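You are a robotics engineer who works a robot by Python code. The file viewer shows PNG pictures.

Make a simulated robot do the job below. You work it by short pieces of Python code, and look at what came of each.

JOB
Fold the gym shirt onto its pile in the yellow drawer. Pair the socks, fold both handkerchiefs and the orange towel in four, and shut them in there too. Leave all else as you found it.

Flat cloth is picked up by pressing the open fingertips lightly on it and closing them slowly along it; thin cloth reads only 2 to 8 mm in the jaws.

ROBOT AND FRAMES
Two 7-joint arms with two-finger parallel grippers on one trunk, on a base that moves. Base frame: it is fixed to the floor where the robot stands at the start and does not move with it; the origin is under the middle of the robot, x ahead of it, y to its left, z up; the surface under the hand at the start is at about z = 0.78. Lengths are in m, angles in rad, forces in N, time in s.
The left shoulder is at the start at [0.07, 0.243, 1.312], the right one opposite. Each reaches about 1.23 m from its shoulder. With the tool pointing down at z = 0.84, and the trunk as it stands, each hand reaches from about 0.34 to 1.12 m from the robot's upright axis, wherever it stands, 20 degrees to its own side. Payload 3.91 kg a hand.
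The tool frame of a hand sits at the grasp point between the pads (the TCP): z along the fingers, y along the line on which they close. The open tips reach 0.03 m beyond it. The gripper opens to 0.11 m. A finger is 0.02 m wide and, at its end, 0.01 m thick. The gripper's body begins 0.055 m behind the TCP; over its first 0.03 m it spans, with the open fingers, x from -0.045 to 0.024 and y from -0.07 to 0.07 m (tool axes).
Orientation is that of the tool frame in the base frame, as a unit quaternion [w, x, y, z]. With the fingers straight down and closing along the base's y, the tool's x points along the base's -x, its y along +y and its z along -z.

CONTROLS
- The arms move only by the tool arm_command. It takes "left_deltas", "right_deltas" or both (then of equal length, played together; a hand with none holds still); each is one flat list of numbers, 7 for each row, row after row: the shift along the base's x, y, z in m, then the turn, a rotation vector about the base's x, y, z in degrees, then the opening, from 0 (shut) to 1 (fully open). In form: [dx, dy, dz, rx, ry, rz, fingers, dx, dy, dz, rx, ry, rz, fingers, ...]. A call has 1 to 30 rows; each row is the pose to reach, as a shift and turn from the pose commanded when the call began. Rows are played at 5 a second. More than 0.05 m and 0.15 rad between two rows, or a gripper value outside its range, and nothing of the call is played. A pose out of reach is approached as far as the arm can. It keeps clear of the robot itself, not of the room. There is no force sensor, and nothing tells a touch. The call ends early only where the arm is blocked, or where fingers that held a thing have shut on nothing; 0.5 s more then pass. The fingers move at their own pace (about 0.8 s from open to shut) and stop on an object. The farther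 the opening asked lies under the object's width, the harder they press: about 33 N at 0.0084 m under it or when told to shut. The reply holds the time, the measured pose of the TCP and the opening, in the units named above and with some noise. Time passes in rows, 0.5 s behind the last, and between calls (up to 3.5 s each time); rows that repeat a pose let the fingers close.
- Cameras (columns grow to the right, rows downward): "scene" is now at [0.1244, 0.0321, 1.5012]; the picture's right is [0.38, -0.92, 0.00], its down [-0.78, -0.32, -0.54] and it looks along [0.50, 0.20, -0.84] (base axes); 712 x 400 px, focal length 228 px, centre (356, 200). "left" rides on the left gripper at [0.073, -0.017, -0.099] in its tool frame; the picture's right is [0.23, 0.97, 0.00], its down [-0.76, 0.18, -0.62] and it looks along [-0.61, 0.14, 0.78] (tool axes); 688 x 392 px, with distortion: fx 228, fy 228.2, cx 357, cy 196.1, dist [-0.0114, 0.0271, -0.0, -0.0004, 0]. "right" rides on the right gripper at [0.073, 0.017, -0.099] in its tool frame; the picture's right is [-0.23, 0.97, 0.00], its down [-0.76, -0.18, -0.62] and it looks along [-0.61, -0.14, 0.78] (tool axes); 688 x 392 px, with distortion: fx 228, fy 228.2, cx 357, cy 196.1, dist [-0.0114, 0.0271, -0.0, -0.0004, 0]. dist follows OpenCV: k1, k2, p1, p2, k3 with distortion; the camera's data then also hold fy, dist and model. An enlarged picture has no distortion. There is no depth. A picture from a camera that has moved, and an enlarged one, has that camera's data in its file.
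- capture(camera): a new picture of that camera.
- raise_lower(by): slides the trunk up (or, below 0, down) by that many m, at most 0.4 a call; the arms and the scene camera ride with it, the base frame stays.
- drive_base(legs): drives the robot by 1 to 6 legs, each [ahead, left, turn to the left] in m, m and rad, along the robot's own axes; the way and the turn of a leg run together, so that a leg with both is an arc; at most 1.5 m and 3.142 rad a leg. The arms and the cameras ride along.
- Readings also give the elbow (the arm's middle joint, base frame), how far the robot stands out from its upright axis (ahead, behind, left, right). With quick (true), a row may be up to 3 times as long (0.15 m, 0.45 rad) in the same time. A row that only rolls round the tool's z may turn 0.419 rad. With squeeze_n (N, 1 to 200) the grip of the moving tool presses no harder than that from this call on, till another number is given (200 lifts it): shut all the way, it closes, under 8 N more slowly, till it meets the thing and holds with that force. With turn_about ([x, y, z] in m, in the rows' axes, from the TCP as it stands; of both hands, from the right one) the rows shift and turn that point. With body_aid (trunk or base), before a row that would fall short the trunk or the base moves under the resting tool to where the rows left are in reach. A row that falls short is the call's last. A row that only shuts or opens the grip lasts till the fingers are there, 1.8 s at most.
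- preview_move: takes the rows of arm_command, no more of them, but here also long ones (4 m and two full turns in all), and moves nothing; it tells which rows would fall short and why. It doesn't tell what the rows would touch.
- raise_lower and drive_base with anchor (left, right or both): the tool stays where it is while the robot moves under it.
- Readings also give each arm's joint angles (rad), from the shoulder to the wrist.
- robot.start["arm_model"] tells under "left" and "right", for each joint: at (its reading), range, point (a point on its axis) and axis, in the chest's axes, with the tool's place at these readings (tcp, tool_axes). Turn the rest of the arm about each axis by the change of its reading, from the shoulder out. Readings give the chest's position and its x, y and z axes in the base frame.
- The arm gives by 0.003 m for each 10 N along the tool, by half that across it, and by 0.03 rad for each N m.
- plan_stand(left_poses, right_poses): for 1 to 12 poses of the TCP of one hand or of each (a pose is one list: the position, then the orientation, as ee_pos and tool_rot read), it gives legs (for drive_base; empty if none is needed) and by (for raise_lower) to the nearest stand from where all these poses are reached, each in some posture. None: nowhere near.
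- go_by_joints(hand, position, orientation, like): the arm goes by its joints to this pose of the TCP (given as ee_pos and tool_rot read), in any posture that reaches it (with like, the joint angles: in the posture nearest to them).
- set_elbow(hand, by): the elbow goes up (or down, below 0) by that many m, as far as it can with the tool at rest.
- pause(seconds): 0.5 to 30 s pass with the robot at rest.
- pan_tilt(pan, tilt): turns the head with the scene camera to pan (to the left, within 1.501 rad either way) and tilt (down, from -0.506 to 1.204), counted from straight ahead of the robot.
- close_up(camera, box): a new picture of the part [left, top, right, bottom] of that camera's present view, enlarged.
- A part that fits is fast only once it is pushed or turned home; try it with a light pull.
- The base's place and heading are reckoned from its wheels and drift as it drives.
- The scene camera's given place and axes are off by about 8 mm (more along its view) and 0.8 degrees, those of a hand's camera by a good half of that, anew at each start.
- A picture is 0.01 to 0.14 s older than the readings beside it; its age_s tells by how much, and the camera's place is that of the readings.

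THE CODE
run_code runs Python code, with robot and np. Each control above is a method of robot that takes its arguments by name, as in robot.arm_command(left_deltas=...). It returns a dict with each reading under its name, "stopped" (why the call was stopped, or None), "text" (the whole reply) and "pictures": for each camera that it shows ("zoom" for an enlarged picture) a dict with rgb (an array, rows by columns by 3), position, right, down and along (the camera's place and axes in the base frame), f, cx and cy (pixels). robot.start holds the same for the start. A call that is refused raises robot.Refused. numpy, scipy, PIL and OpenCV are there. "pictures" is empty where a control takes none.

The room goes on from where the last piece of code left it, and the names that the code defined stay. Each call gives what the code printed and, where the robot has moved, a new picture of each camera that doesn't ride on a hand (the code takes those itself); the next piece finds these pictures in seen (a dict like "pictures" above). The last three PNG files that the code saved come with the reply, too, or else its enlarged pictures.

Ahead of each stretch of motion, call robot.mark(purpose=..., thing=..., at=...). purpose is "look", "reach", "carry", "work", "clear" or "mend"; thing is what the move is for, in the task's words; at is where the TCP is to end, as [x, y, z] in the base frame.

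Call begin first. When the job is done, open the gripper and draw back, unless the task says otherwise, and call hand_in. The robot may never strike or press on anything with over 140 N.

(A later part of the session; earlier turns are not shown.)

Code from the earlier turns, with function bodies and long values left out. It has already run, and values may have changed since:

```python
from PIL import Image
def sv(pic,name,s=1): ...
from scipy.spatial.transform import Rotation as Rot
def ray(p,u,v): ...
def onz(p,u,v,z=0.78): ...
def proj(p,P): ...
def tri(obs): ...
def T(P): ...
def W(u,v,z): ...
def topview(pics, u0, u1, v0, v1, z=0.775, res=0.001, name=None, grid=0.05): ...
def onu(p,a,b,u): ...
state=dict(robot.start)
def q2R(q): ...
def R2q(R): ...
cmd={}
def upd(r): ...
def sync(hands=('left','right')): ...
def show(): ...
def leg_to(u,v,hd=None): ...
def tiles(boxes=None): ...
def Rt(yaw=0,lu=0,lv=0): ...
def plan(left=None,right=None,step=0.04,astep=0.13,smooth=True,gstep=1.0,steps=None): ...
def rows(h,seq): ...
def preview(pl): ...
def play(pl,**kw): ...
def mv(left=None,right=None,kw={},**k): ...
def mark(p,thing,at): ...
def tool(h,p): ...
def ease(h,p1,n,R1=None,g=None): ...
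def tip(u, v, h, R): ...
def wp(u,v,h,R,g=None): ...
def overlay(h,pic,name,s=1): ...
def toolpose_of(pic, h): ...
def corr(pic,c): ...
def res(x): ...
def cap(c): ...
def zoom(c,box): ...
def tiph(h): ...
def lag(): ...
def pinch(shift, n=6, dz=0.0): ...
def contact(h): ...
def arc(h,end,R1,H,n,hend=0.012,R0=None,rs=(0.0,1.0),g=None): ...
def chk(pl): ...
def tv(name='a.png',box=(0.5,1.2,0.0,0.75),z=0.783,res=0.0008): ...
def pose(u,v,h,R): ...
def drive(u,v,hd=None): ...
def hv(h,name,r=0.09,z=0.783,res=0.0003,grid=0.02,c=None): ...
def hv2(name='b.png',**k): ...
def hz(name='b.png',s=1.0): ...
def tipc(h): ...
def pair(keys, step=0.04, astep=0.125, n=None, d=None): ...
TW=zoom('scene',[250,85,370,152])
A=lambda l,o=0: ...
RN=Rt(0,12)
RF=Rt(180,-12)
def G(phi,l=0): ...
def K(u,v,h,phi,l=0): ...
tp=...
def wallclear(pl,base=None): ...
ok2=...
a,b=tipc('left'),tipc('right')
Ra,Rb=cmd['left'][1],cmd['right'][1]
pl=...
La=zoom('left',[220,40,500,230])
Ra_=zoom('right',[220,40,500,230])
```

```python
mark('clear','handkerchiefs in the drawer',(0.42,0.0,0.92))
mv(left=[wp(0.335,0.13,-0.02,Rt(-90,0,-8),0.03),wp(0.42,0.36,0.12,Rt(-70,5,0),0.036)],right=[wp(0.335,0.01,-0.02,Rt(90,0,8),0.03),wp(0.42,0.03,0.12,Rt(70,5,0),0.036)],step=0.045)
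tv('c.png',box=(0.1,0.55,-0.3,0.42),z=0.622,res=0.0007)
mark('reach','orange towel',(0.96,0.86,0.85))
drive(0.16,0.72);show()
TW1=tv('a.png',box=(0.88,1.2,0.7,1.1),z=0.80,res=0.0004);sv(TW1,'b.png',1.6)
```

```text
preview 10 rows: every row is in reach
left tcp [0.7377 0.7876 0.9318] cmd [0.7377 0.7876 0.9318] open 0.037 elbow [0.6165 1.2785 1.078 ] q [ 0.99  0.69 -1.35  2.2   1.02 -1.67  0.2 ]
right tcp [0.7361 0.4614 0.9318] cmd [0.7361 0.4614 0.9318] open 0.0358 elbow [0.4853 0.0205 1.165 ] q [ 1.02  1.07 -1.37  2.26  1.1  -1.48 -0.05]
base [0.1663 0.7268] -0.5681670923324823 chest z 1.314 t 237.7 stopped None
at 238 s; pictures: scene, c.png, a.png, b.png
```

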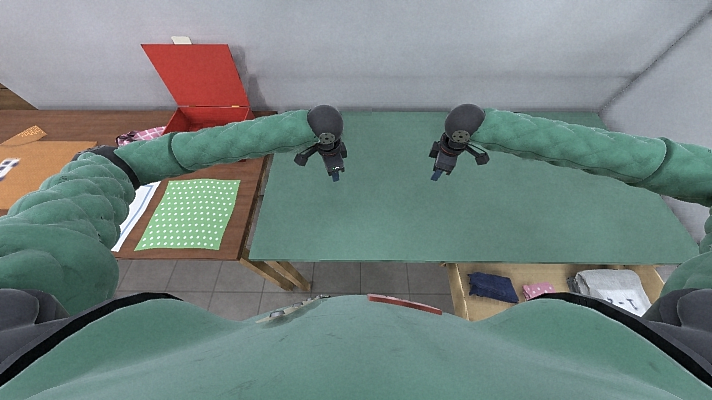

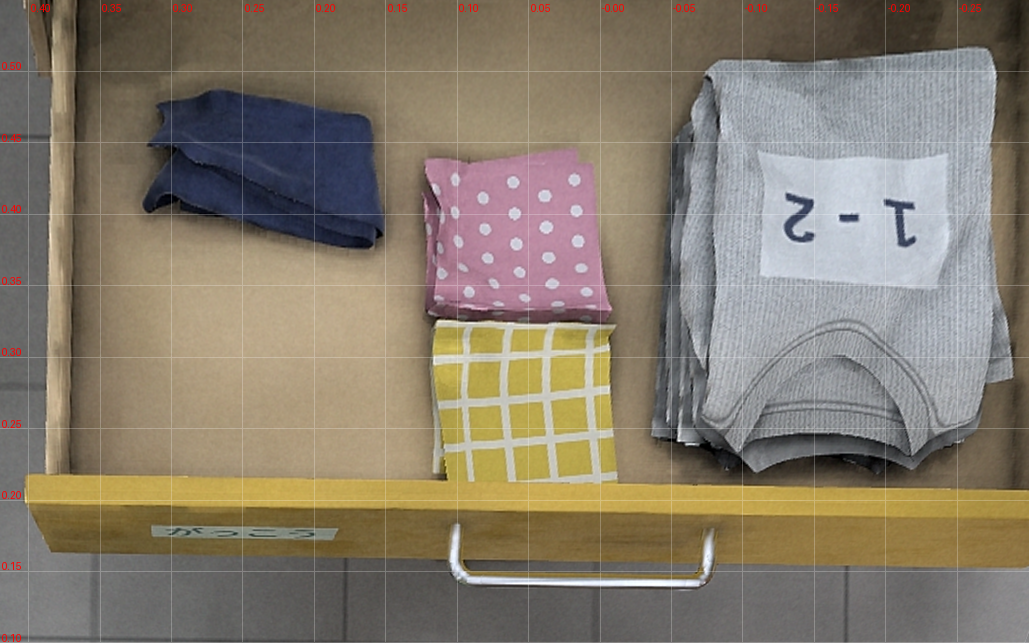

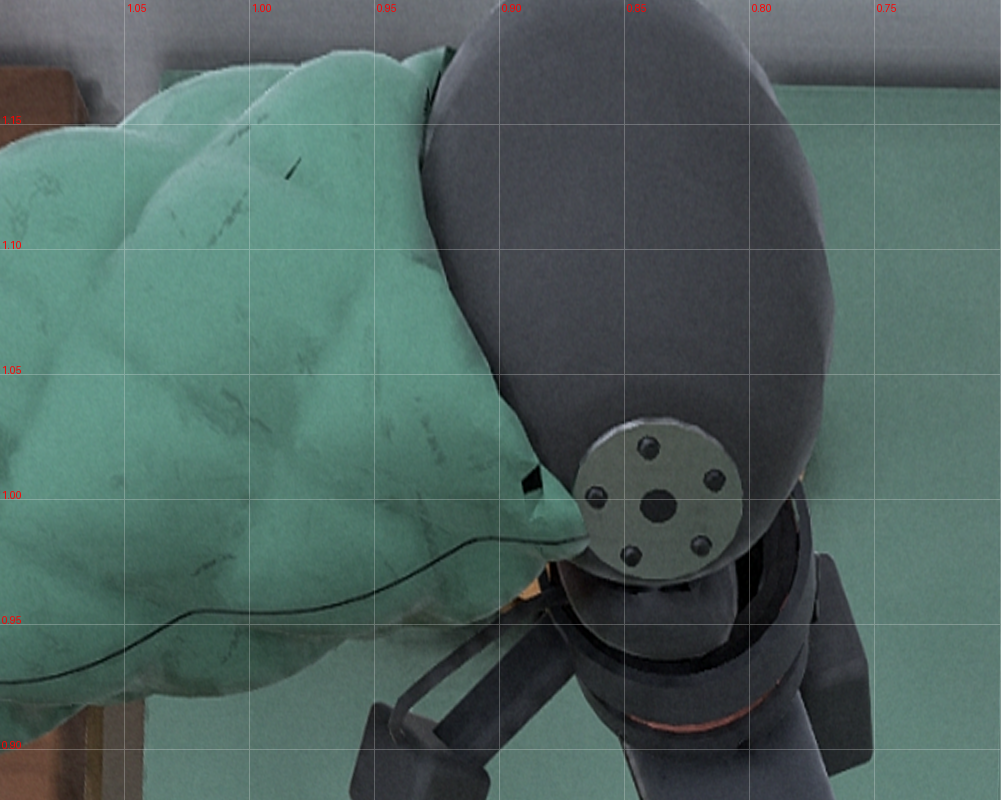

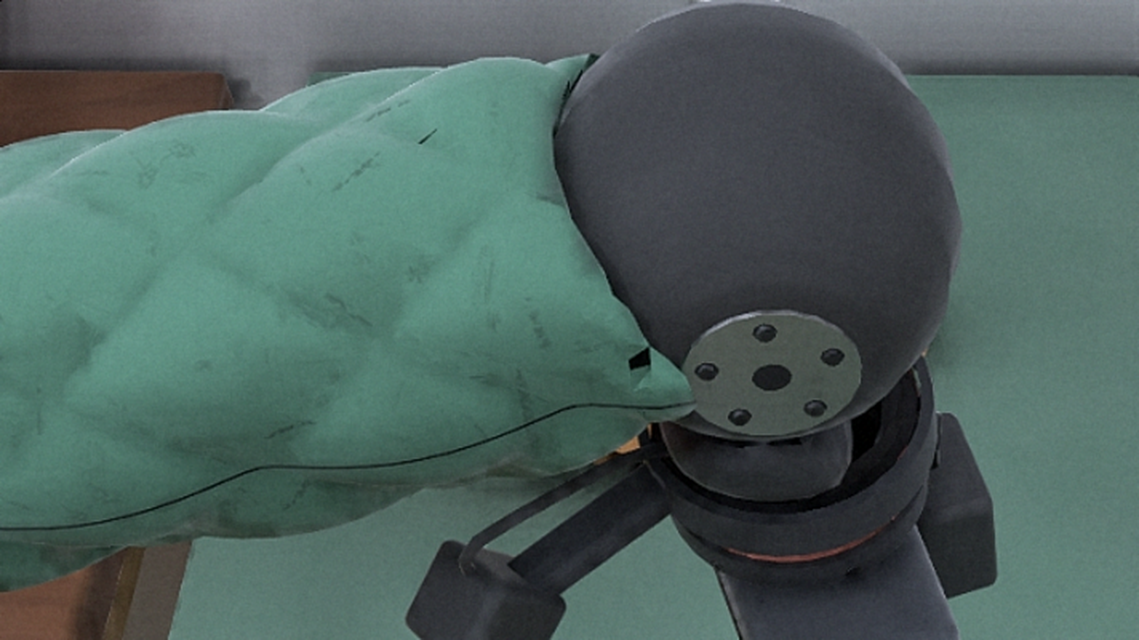

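```python
mark('reach','orange towel',tip(0.90,0.88,0.06,Rt(-10,0)))
mv(left=[wp(0.85,0.90,0.09,Rt(-10,5),0.04)],astep=0.14);show()
L8=cap('left');R8=cap('right');Image.fromarray(np.hstack([L8['rgb'],R8['rgb']])).save('c.png')
q=proj(L8,W(1.02,0.9,0.8))[0];print(q)
LT=zoom('left',[max(0,q[0]-150),max(0,q[1]-85),q[0]+150,min(391,q[1]+85)]);sv(LT,'b.png',1.6)
```

```text
preview 8 rows: every row is in reach
left tcp [0.8539 0.8999 0.8995] cmd [0.853  0.899  0.9004] open 0.04 elbow [0.5643 1.3216 1.062 ] q [ 0.87  0.79 -1.14  1.98  1.01 -1.62  0.9 ]
right tcp [0.7367 0.462  0.9315] cmd [0.7361 0.4614 0.9318] open 0.0358 elbow [0.4849 0.0196 1.165 ] q [ 1.02  1.07 -1.37  2.26  1.1  -1.48 -0.05]
base [0.1661 0.7265] -0.5681670923324823 chest z 1.3136 t 239.7 stopped None
[347.159  232.2592]
at 240 s; pictures: scene, c.png, b.png
```

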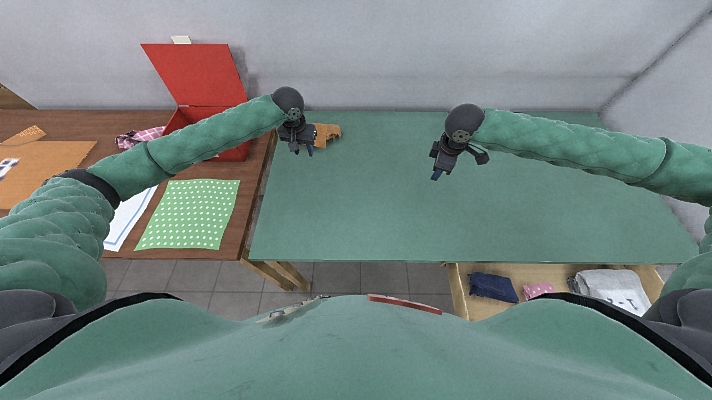

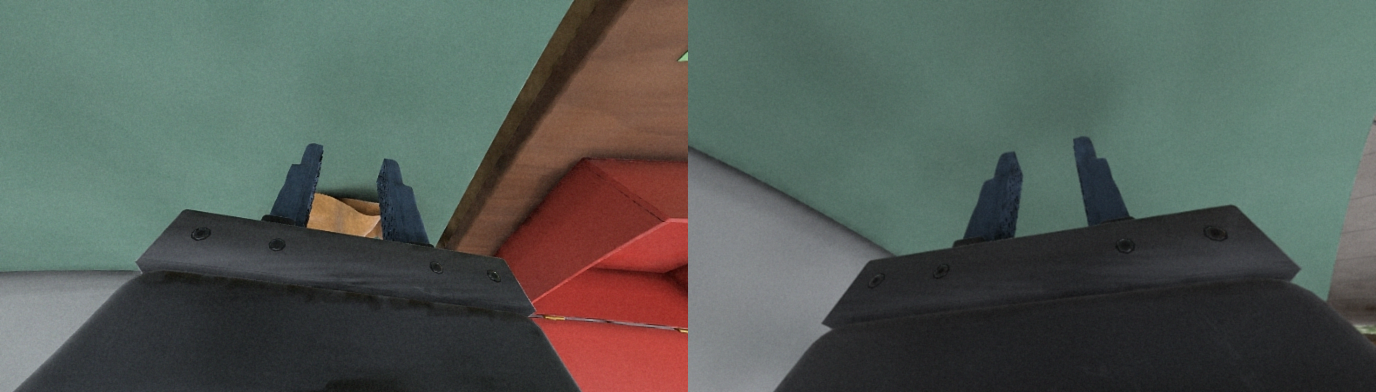

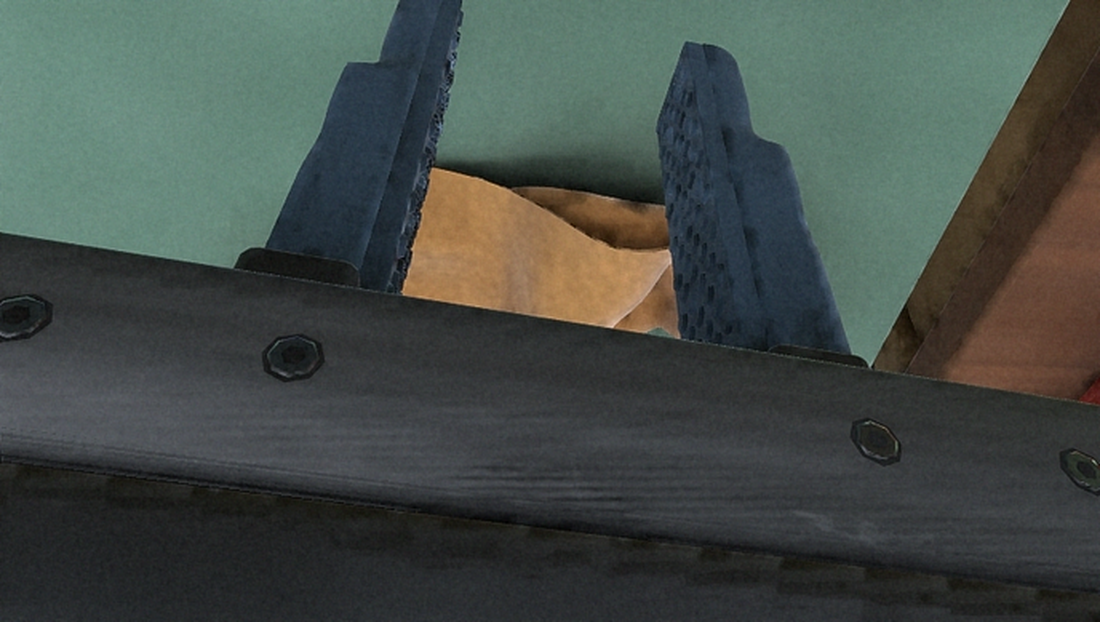

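```python
TW2=zoom('scene',[255,100,375,168]);sv(TW2,'a.png',1.6)
print('table corner before',T(onz(TW,210/1.6,73/1.6,0.78)))
print('corner before',[T(onz(TW,560/1.6,380/1.6,zz)) for zz in(0.78,0.79,0.80)])
tv('b.png',box=(0.45,1.2,0.55,1.15),z=0.78,res=0.0008)
```

```text
table corner before [1.1873 1.0521 0.78  ]
corner before [array([0.9587, 0.8457, 0.78  ]), array([0.9476, 0.8427, 0.79  ]), array([0.9365, 0.8398, 0.8   ])]
at 240 s; pictures: a.png, b.png
```

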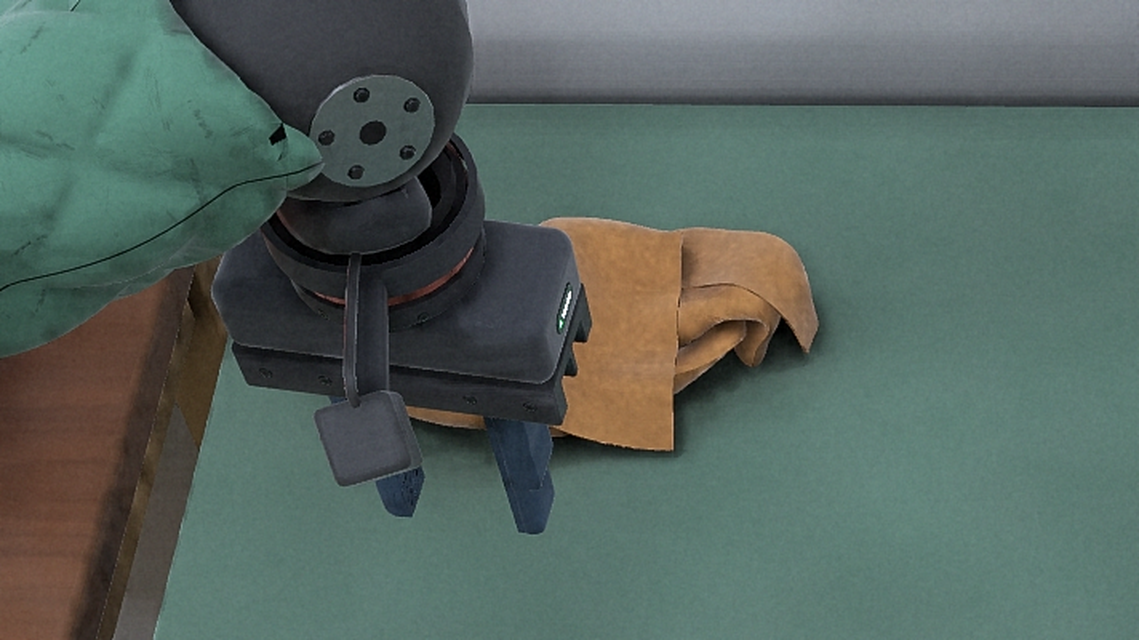

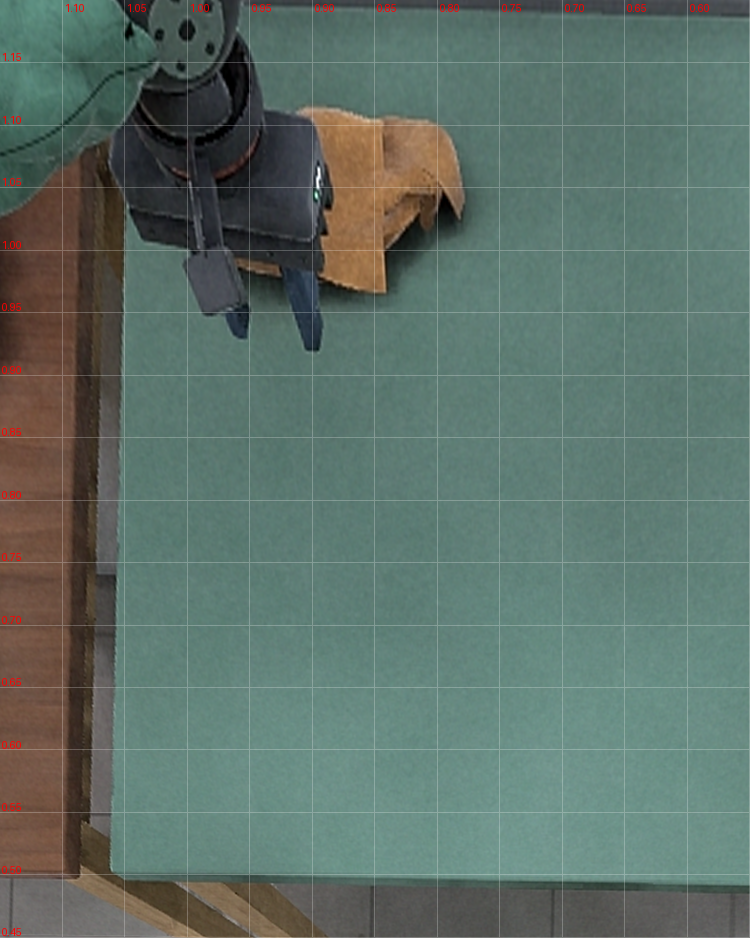

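```python
RC=Rt(-45)
mark('reach','orange towel, top corner',tip(0.968,0.852,0.06,RC))
mv(left=[wp(0.968,0.852,0.06,RC,0.04)],step=0.03);show()
L9=cap('left');LT2=zoom('left',[220,40,560,234]);sv(LT2,'b.png',1.7);sv(zoom('scene',[255,100,375,168]),'a.png',1.6)
```

```text
preview 5 rows: every row is in reach
left tcp [0.9697 0.8522 0.8697] cmd [0.968 0.852 0.87 ] open 0.04 elbow [0.6449 1.2381 1.075 ] q [ 1.01  0.6  -1.24  1.62  1.12 -1.57  0.16]
right tcp [0.7366 0.4616 0.9314] cmd [0.7361 0.4614 0.9318] open 0.0358 elbow [0.4849 0.0196 1.165 ] q [ 1.02  1.07 -1.37  2.26  1.1  -1.48 -0.05]
base [0.1661 0.7265] -0.5681670923324823 chest z 1.314 t 241.8 stopped None
at 242 s; pictures: scene, b.png, a.png
```

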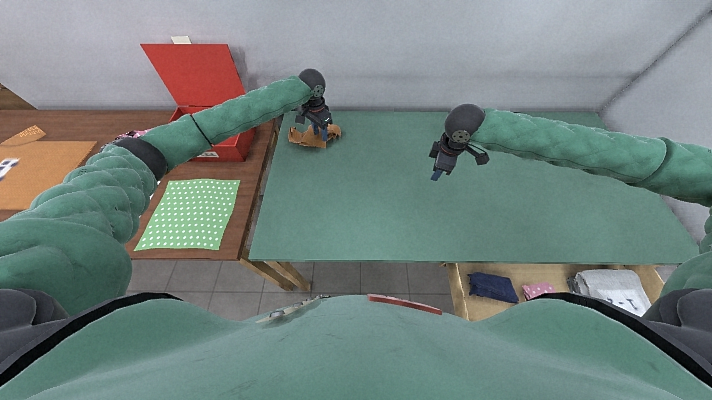

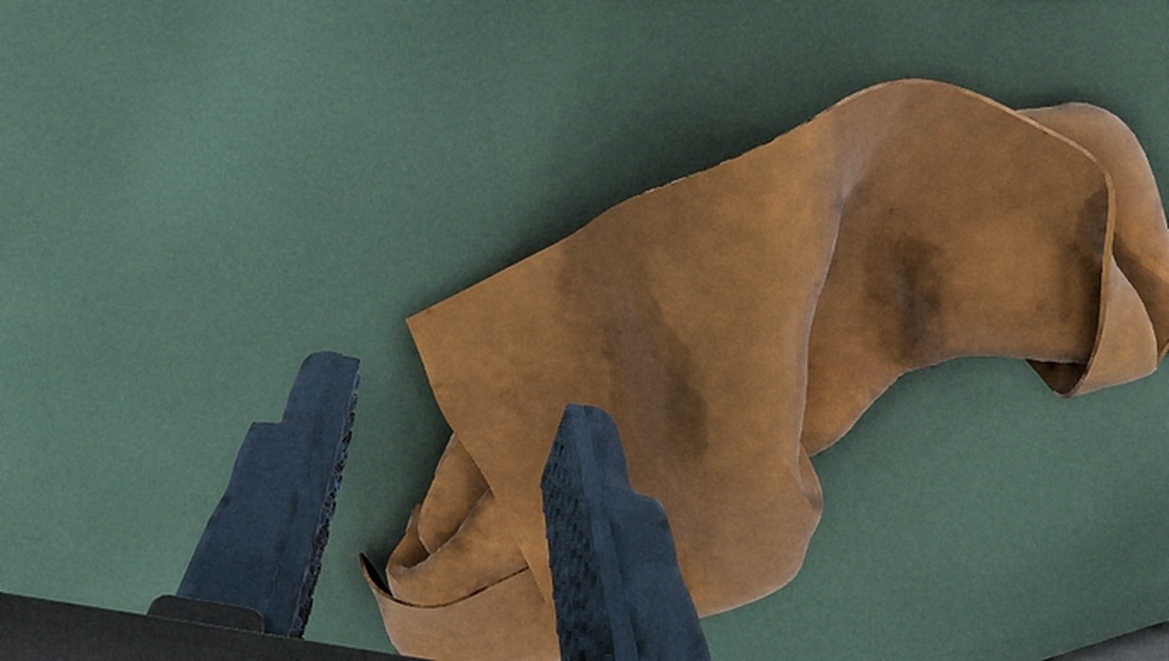

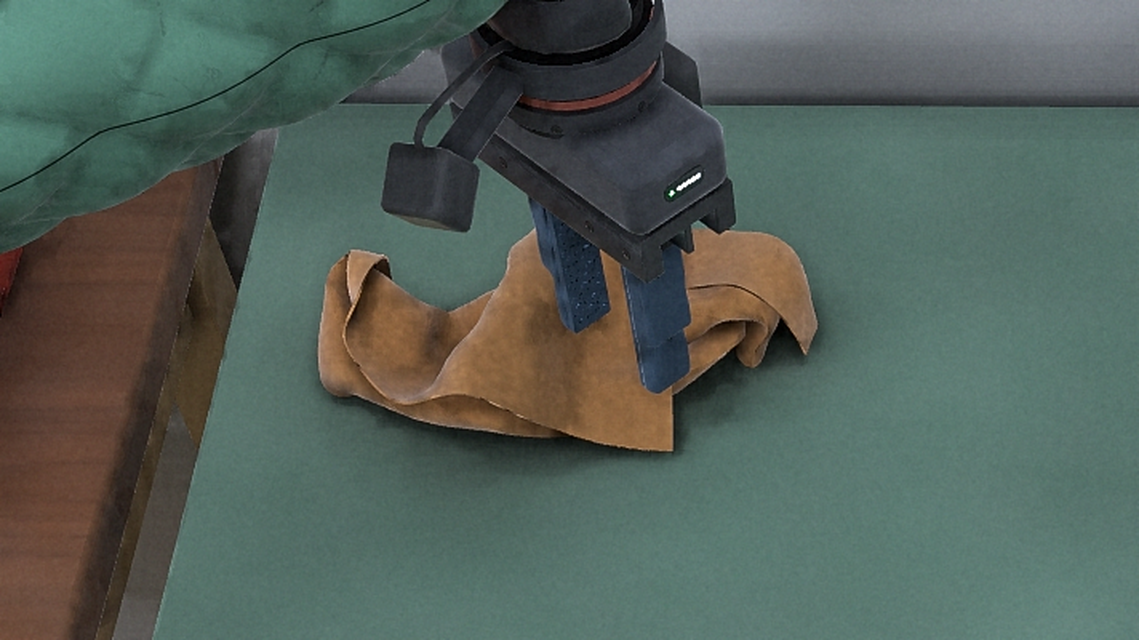

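```python
TW3=zoom('scene',[255,100,375,168]);LT3=zoom('left',[400,30,640,200]);sv(LT3,'b.png',1.7)
for n,a,b in[('C1',(407,320),(673,451)),('C2',(361,552),(808,354)),('edge',(905,80),(440,398)),('edge2',(1108,180),(347,335)),('end',(1068,397),(385,256))]:
    X,e=tri([(LT2,a[0]/1.7,a[1]/1.7),(TW3,b[0]/1.6,b[1]/1.6)]);print(n,T(X),np.round(e,4))
topview([L9,LT2],0.92,1.12,0.76,1.04,z=0.787,res=0.0003,name='a.png',grid=0.02)
```

```text
C1 [0.9643 0.8397 0.7809] [0.0005 0.0005]
C2 [1.0215 0.7816 0.781 ] [0. 0.]
edge [0.9602 0.9412 0.8214] [0.0071 0.0071]
edge2 [1.0017 0.9803 0.8149] [0.0003 0.0003]
end [1.051  0.9694 0.8135] [0.001 0.001]
at 242 s; pictures: b.png, a.png
```

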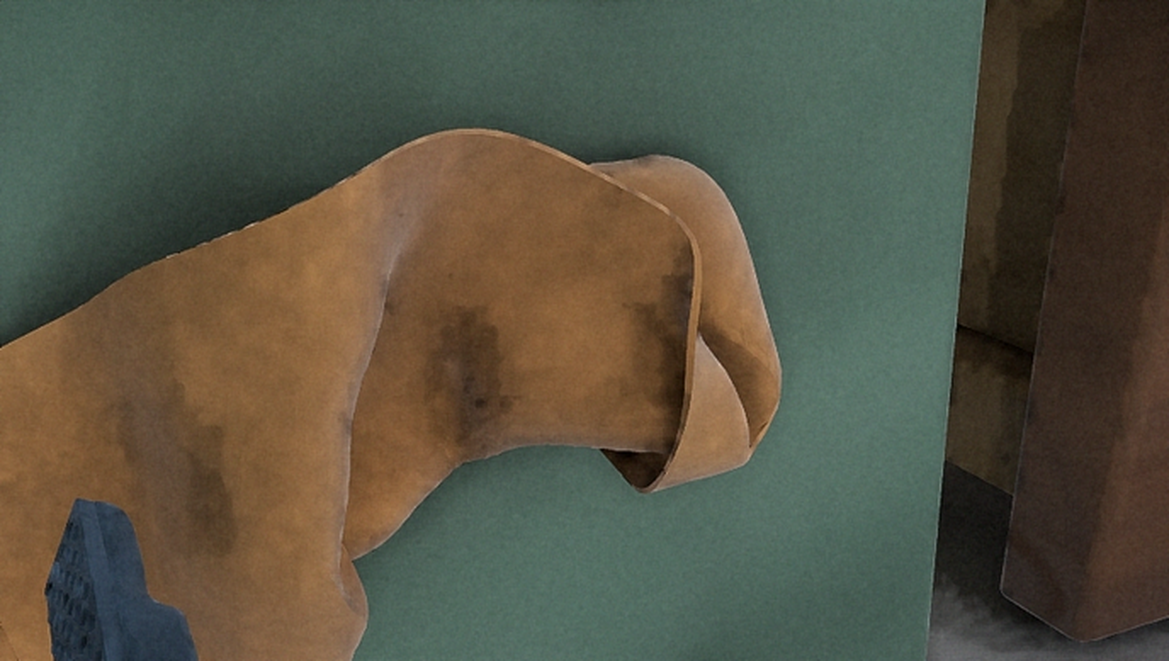

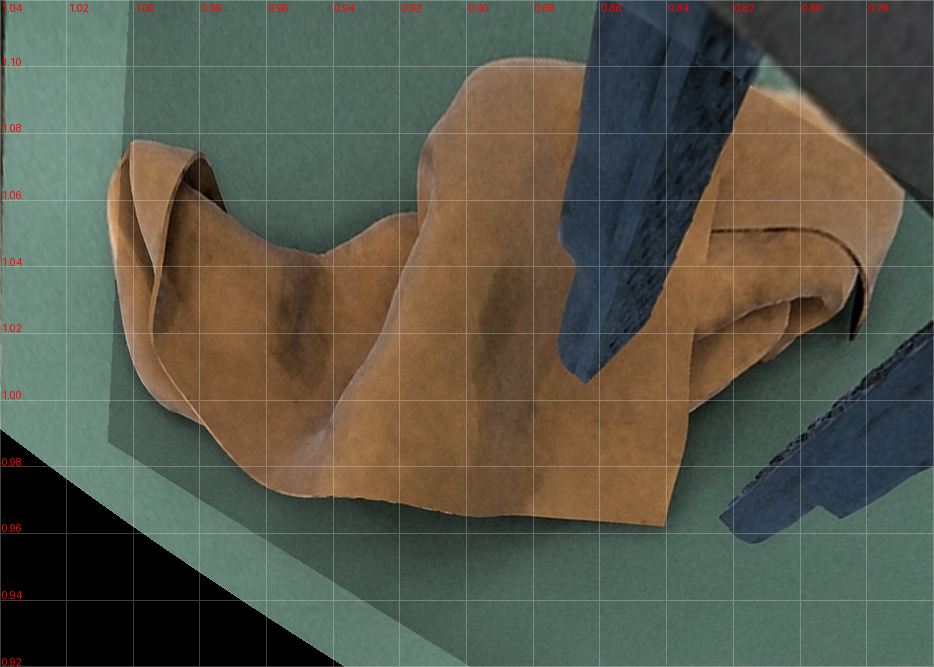

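```python
RC=Rt(-35,2,2)
mark('reach','orange towel, top corner',tip(0.975,0.855,0.001,RC))
mv(left=[tp(0.9745,0.8545,0.02,RC,0.032),tp(0.9745,0.8545,0.008,RC),tp(0.9745,0.8545,0.001,RC)],steps=[0.025,0.01,0.005]);lag()
sv(zoom('left',[260,80,460,195]),'b.png',1.5);sv(zoom('scene',[280,115,360,162]),'a.png',1.4)
```

```text
preview 5 rows: every row is in reach
left tip z 0.7819 lag [1.912  0.461  1.9365] open 0.0319
right tip z 0.8996 lag [ 0.3545  0.0656 -0.2   ] open 0.0358
at 243 s; pictures: scene, b.png, a.png
```

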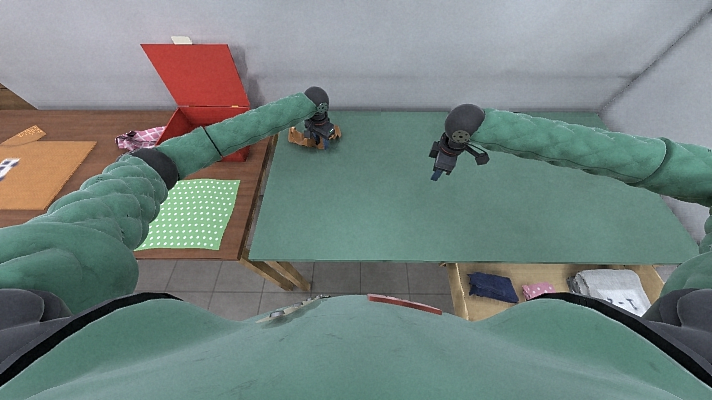

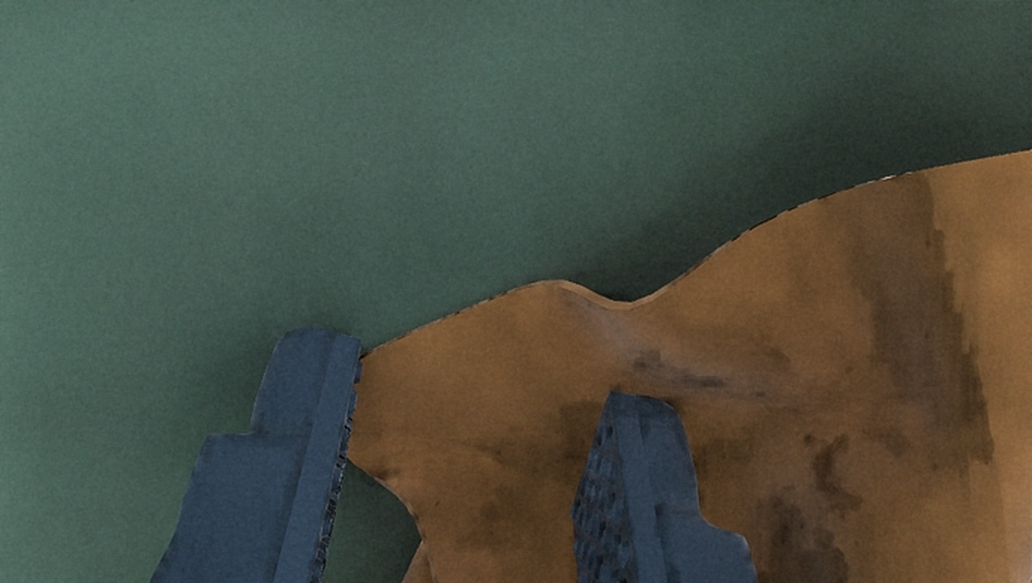

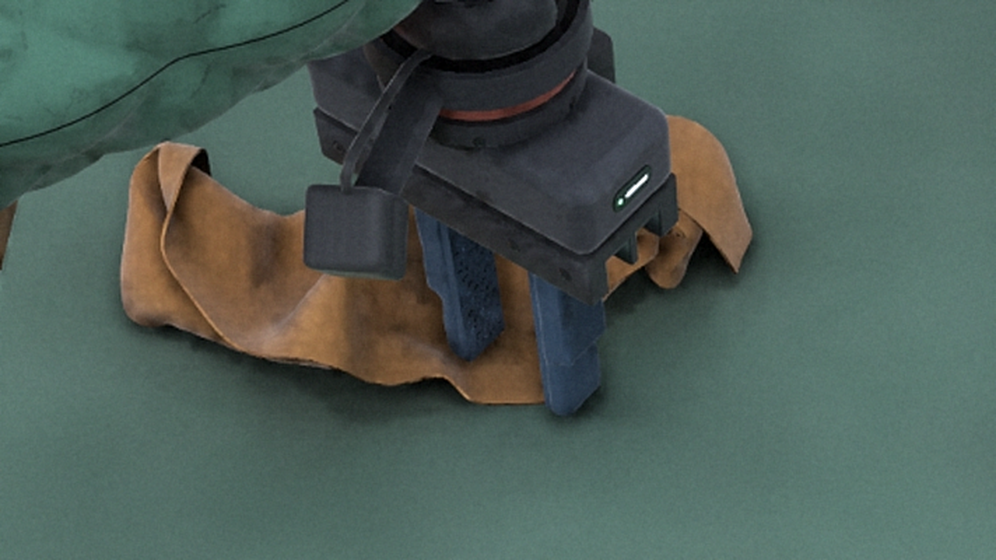

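```python
mark('work','pinch a corner of the orange towel',tip(0.98,0.862,0.001,RC))
pinch({'left':(0.005,0.007)},n=5);lag();sv(zoom('left',[260,80,460,195]),'b.png',1.2)
RU=Rt(-80,25,-30)
pl=plan(left=[tp(0.975,0.86,0.08,RC),tp(0.92,0.83,0.28,Rt(-60,15,-15)),tp(0.82,0.76,0.47,RU)],step=0.04)
if state['left_opening']>0.001 and chk(pl):
    mark('work','let the orange towel hang open',(0.81,0.77,1.27));play(pl);show();lag()
    TW4=zoom('scene',[260,10,460,200]);sv(TW4,'a.png',1.8)
```

```text
left tip z 0.7823 lag [ 1.7179 -0.6566  1.6365] open 0.002
right tip z 0.8994 lag [ 0.407  -0.0657 -0.4   ] open 0.0358
left max step 0.04025192450565432 0.10630000390103399
preview 13 rows: every row is in reach
left tcp [0.8095 0.7752 1.2734] cmd [0.8079 0.7745 1.2733] open 0.0017 elbow [0.6449 1.3066 1.194 ] q [ 1.23  0.75 -0.92  2.27  1.27 -1.45  0.  ]
right tcp [0.7366 0.4616 0.9314] cmd [0.7361 0.4614 0.9318] open 0.0358 elbow [0.4853 0.0205 1.166 ] q [ 1.02  1.07 -1.37  2.26  1.1  -1.48 -0.05]
base [0.1661 0.7265] -0.5681670923324823 chest z 1.3146 t 247.9 stopped None
left tip z 1.2434 lag [1.6361 0.6541 0.1025] open 0.0017
right tip z 0.8994 lag [ 0.5252  0.2101 -0.4   ] open 0.0358
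at 249 s; pictures: scene, b.png, a.png
```

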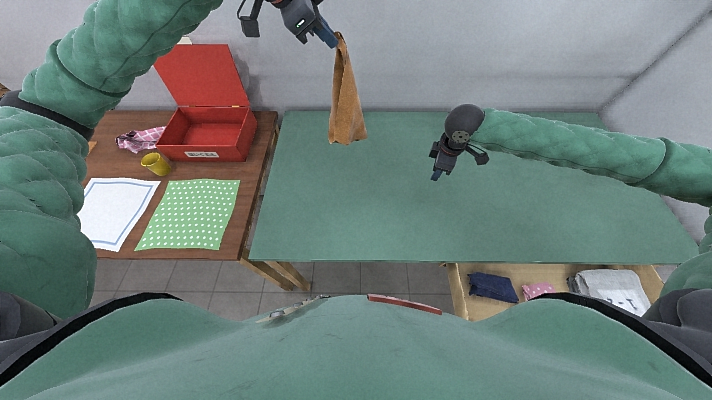

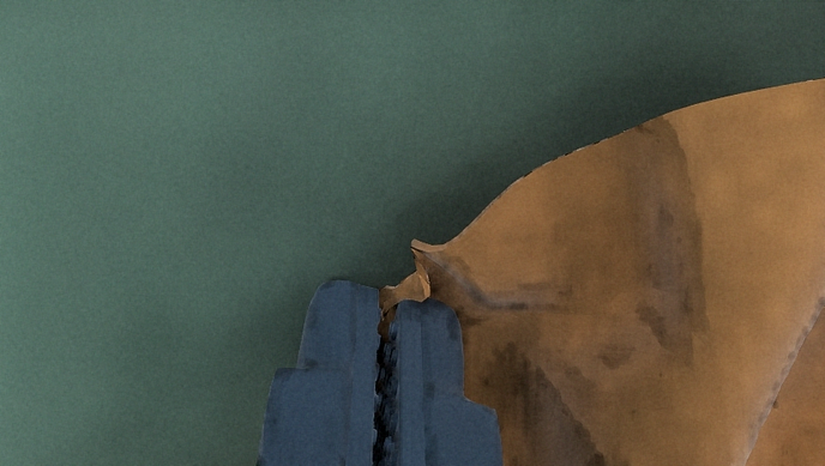

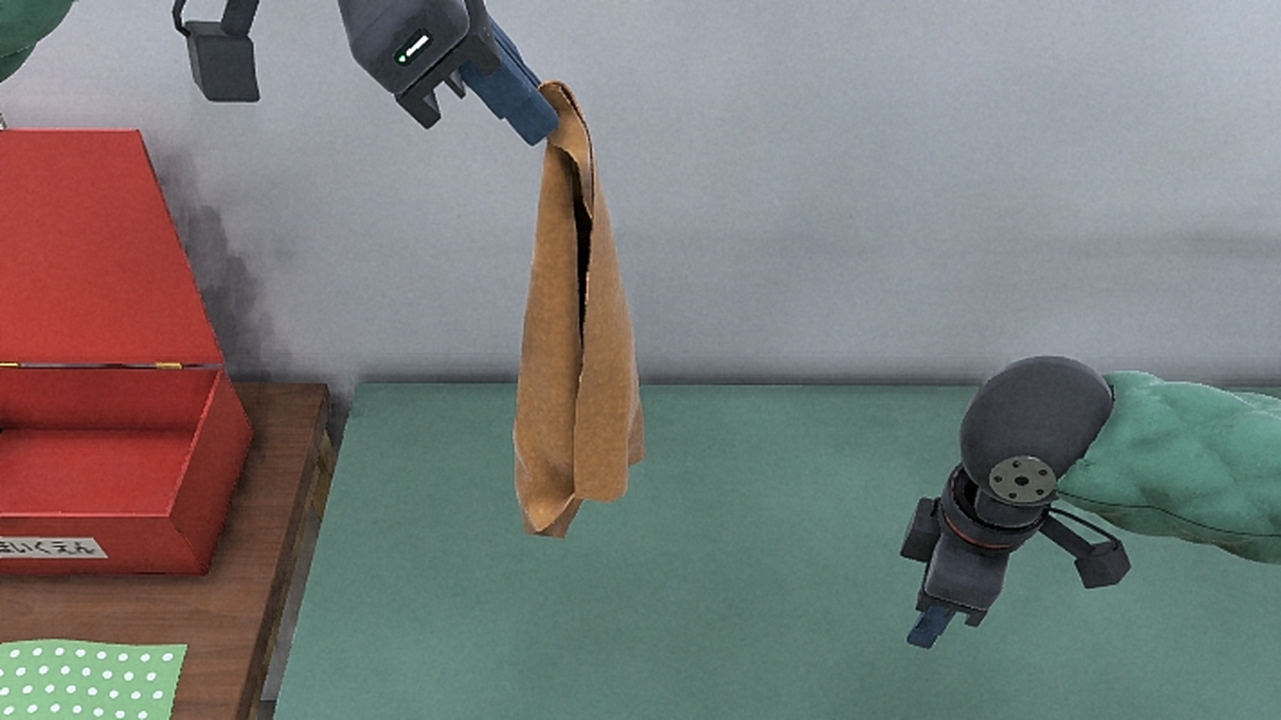

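```python
TW5=zoom('scene',[300,95,400,155]);sv(TW5,'a.png',1.7)
TW6=zoom('scene',[295,20,395,90]);sv(TW6,'b.png',1.4)
L10=cap('left');R10=cap('right');Image.fromarray(np.hstack([L10['rgb'],R10['rgb']])).save('c.png')
for a,b in[(574,497),(565,537),(644,455)]: print([T(onu(TW4,a/1.8,b/1.8,uu)) for uu in(0.78,0.80,0.82,0.84)])
```

```text
[array([0.78  , 0.756 , 1.0079]), array([0.8   , 0.7575, 0.9874]), array([0.82  , 0.7591, 0.9669]), array([0.84  , 0.7606, 0.9464])]
[array([0.78  , 0.7658, 0.963 ]), array([0.8   , 0.7678, 0.9407]), array([0.82  , 0.7697, 0.9183]), array([0.84  , 0.7717, 0.8959])]
[array([0.78  , 0.7029, 1.0493]), array([0.8   , 0.7022, 1.0305]), array([0.82  , 0.7016, 1.0118]), array([0.84  , 0.7009, 0.993 ])]
at 254 s; pictures: a.png, b.png, c.png
```

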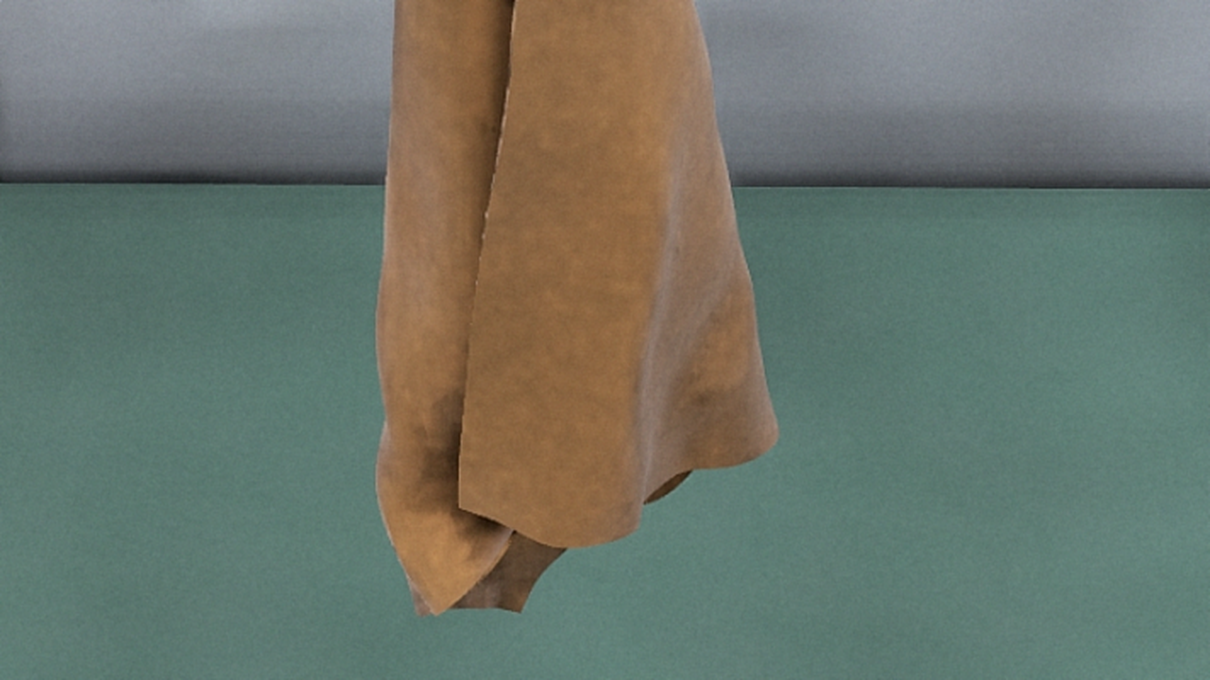

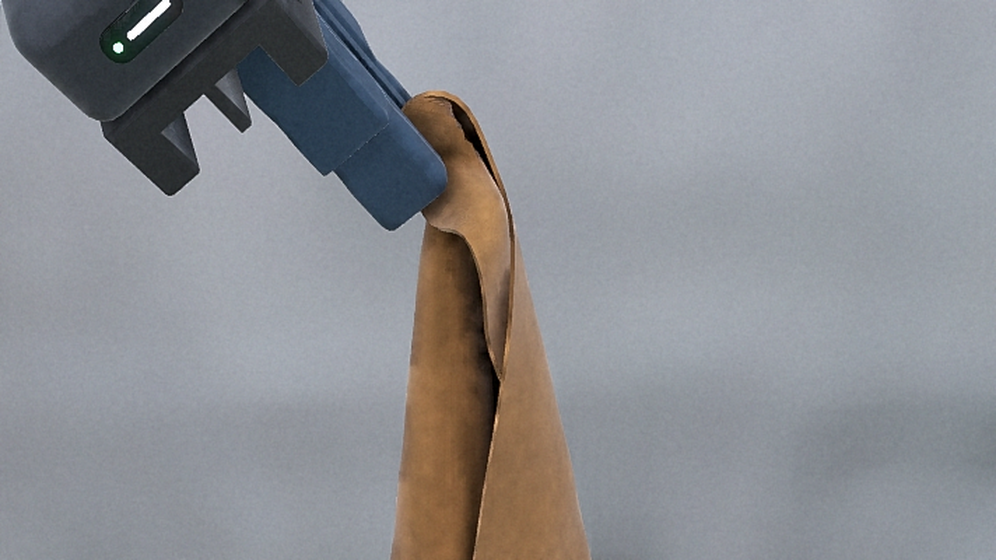

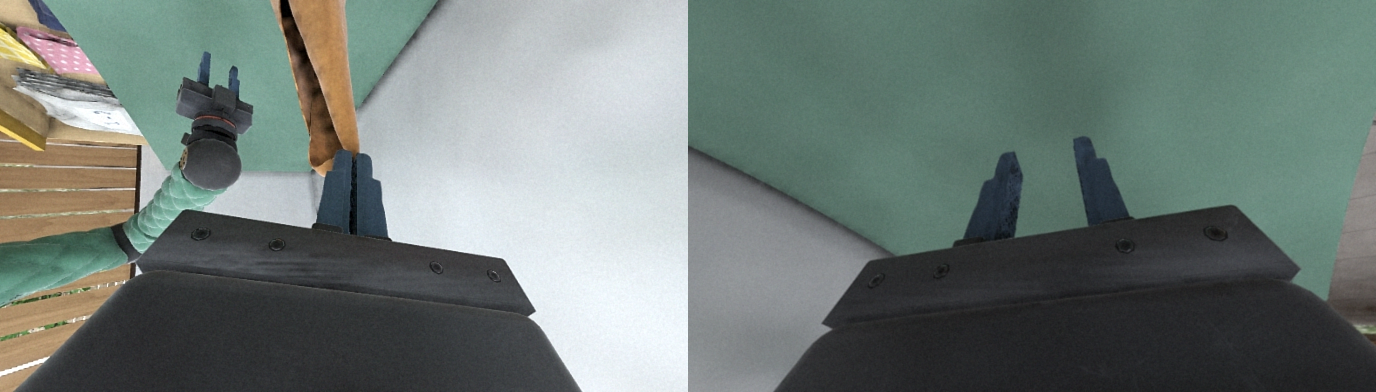

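```python
def RH_(az,el=0): return Rot.from_rotvec([0,0,np.radians(az)])*Rt(0,90+el)
RU2=Rt(40,30,-12)
pl=plan(left=[tp(0.82,0.76,0.47,Rt(-20,30,-22)),tp(0.82,0.76,0.47,RU2)],right=[tp(0.70,0.56,0.17,Rot.from_rotvec([0,0,np.radians(45)])*Rt(0,45),0.04),tp(0.72,0.675,0.20,RH_(30),0.04)],astep=0.11)
if chk(pl):
    mark('reach','orange towel, second corner',tp(0.72,0.675,0.20,RH_(30))[0]);play(pl);show()
    TW5=zoom('scene',[300,95,400,155]);sv(TW5,'a.png',1.7);R11=cap('right');sv(R11,'b.png',1.6)
```

```text
left max step 0.0005859261330534647 0.10640919930709816
right max step 0.014112563865487914 0.08990457776357609
preview 19 rows: every row is in reach
left tcp [0.8069 0.767  1.2751] cmd [0.8051 0.766  1.2754] open 0.0017 elbow [0.689  1.2572 1.221 ] q [ 1.32  0.64 -1.02  2.27  1.14 -1.76  2.14]
right tcp [0.6944 0.6603 0.9794] cmd [0.694 0.66  0.98 ] open 0.0388 elbow [0.3037 0.1222 0.911 ] q [ 0.12  0.77 -0.91  2.4  -0.74 -0.65  1.23]
base [0.1661 0.7265] -0.5681670923324823 chest z 1.3153 t 258.5 stopped None
at 260 s; pictures: scene, a.png, b.png
```

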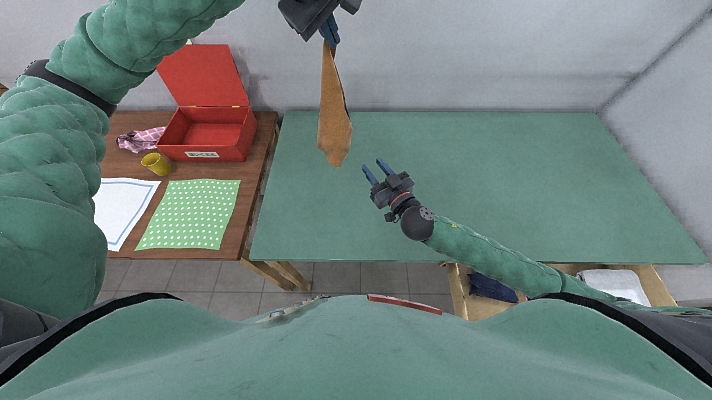

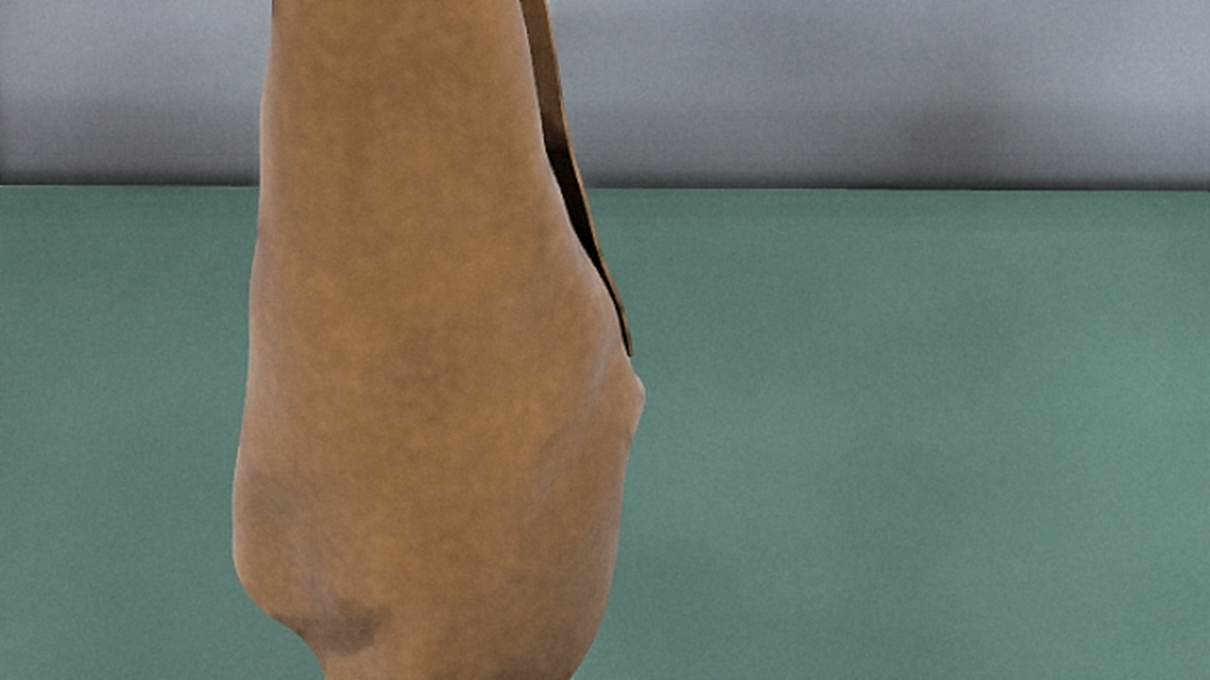

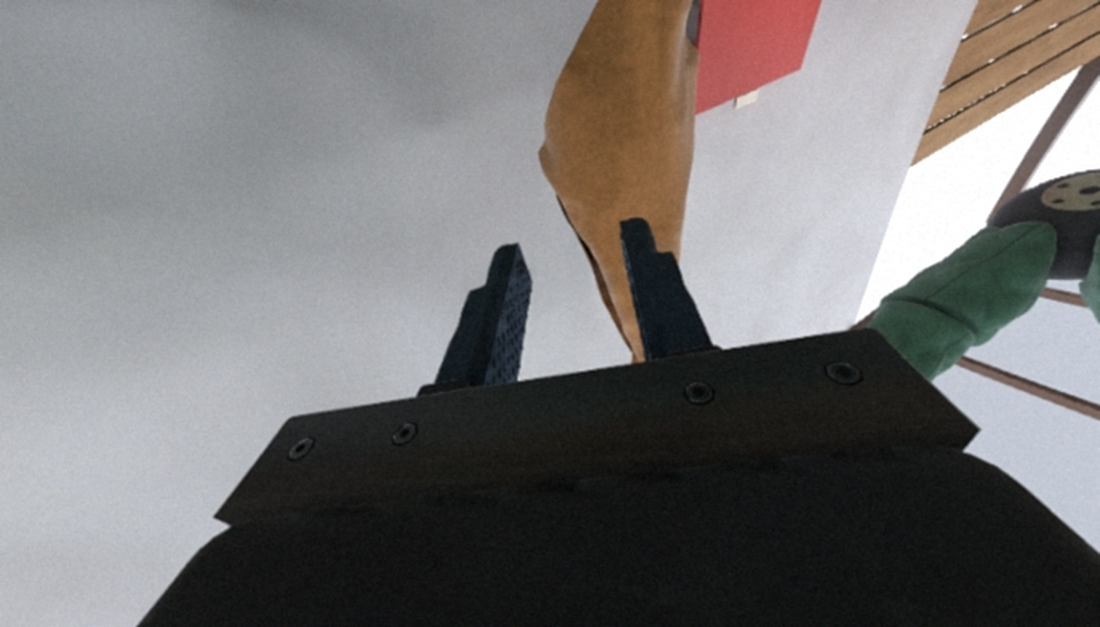

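```python
RT1=zoom('right',[300,50,450,200]);sv(RT1,'b.png',2)
TW7=zoom('scene',[315,95,385,175]);sv(TW7,'a.png',2)
X,e=tri([(R11,557/1.6,196/1.6),(TW5,630/1.7,355/1.7)]);print(T(X),e)
X,e=tri([(R11,539/1.6,153/1.6),(TW5,645/1.7,400/1.7)]);print('bulge',T(X),e)
sv(cap('left'),'c.png',1.3)
```

```text
[0.8473 0.7278 1.0019] [np.float64(0.0001591397376465028), np.float64(0.00015913973764664291)]
bulge [0.8598 0.7259 0.9729] [np.float64(0.0022101182950596838), np.float64(0.0022101182950596855)]
at 260 s; pictures: b.png, a.png, c.png
```

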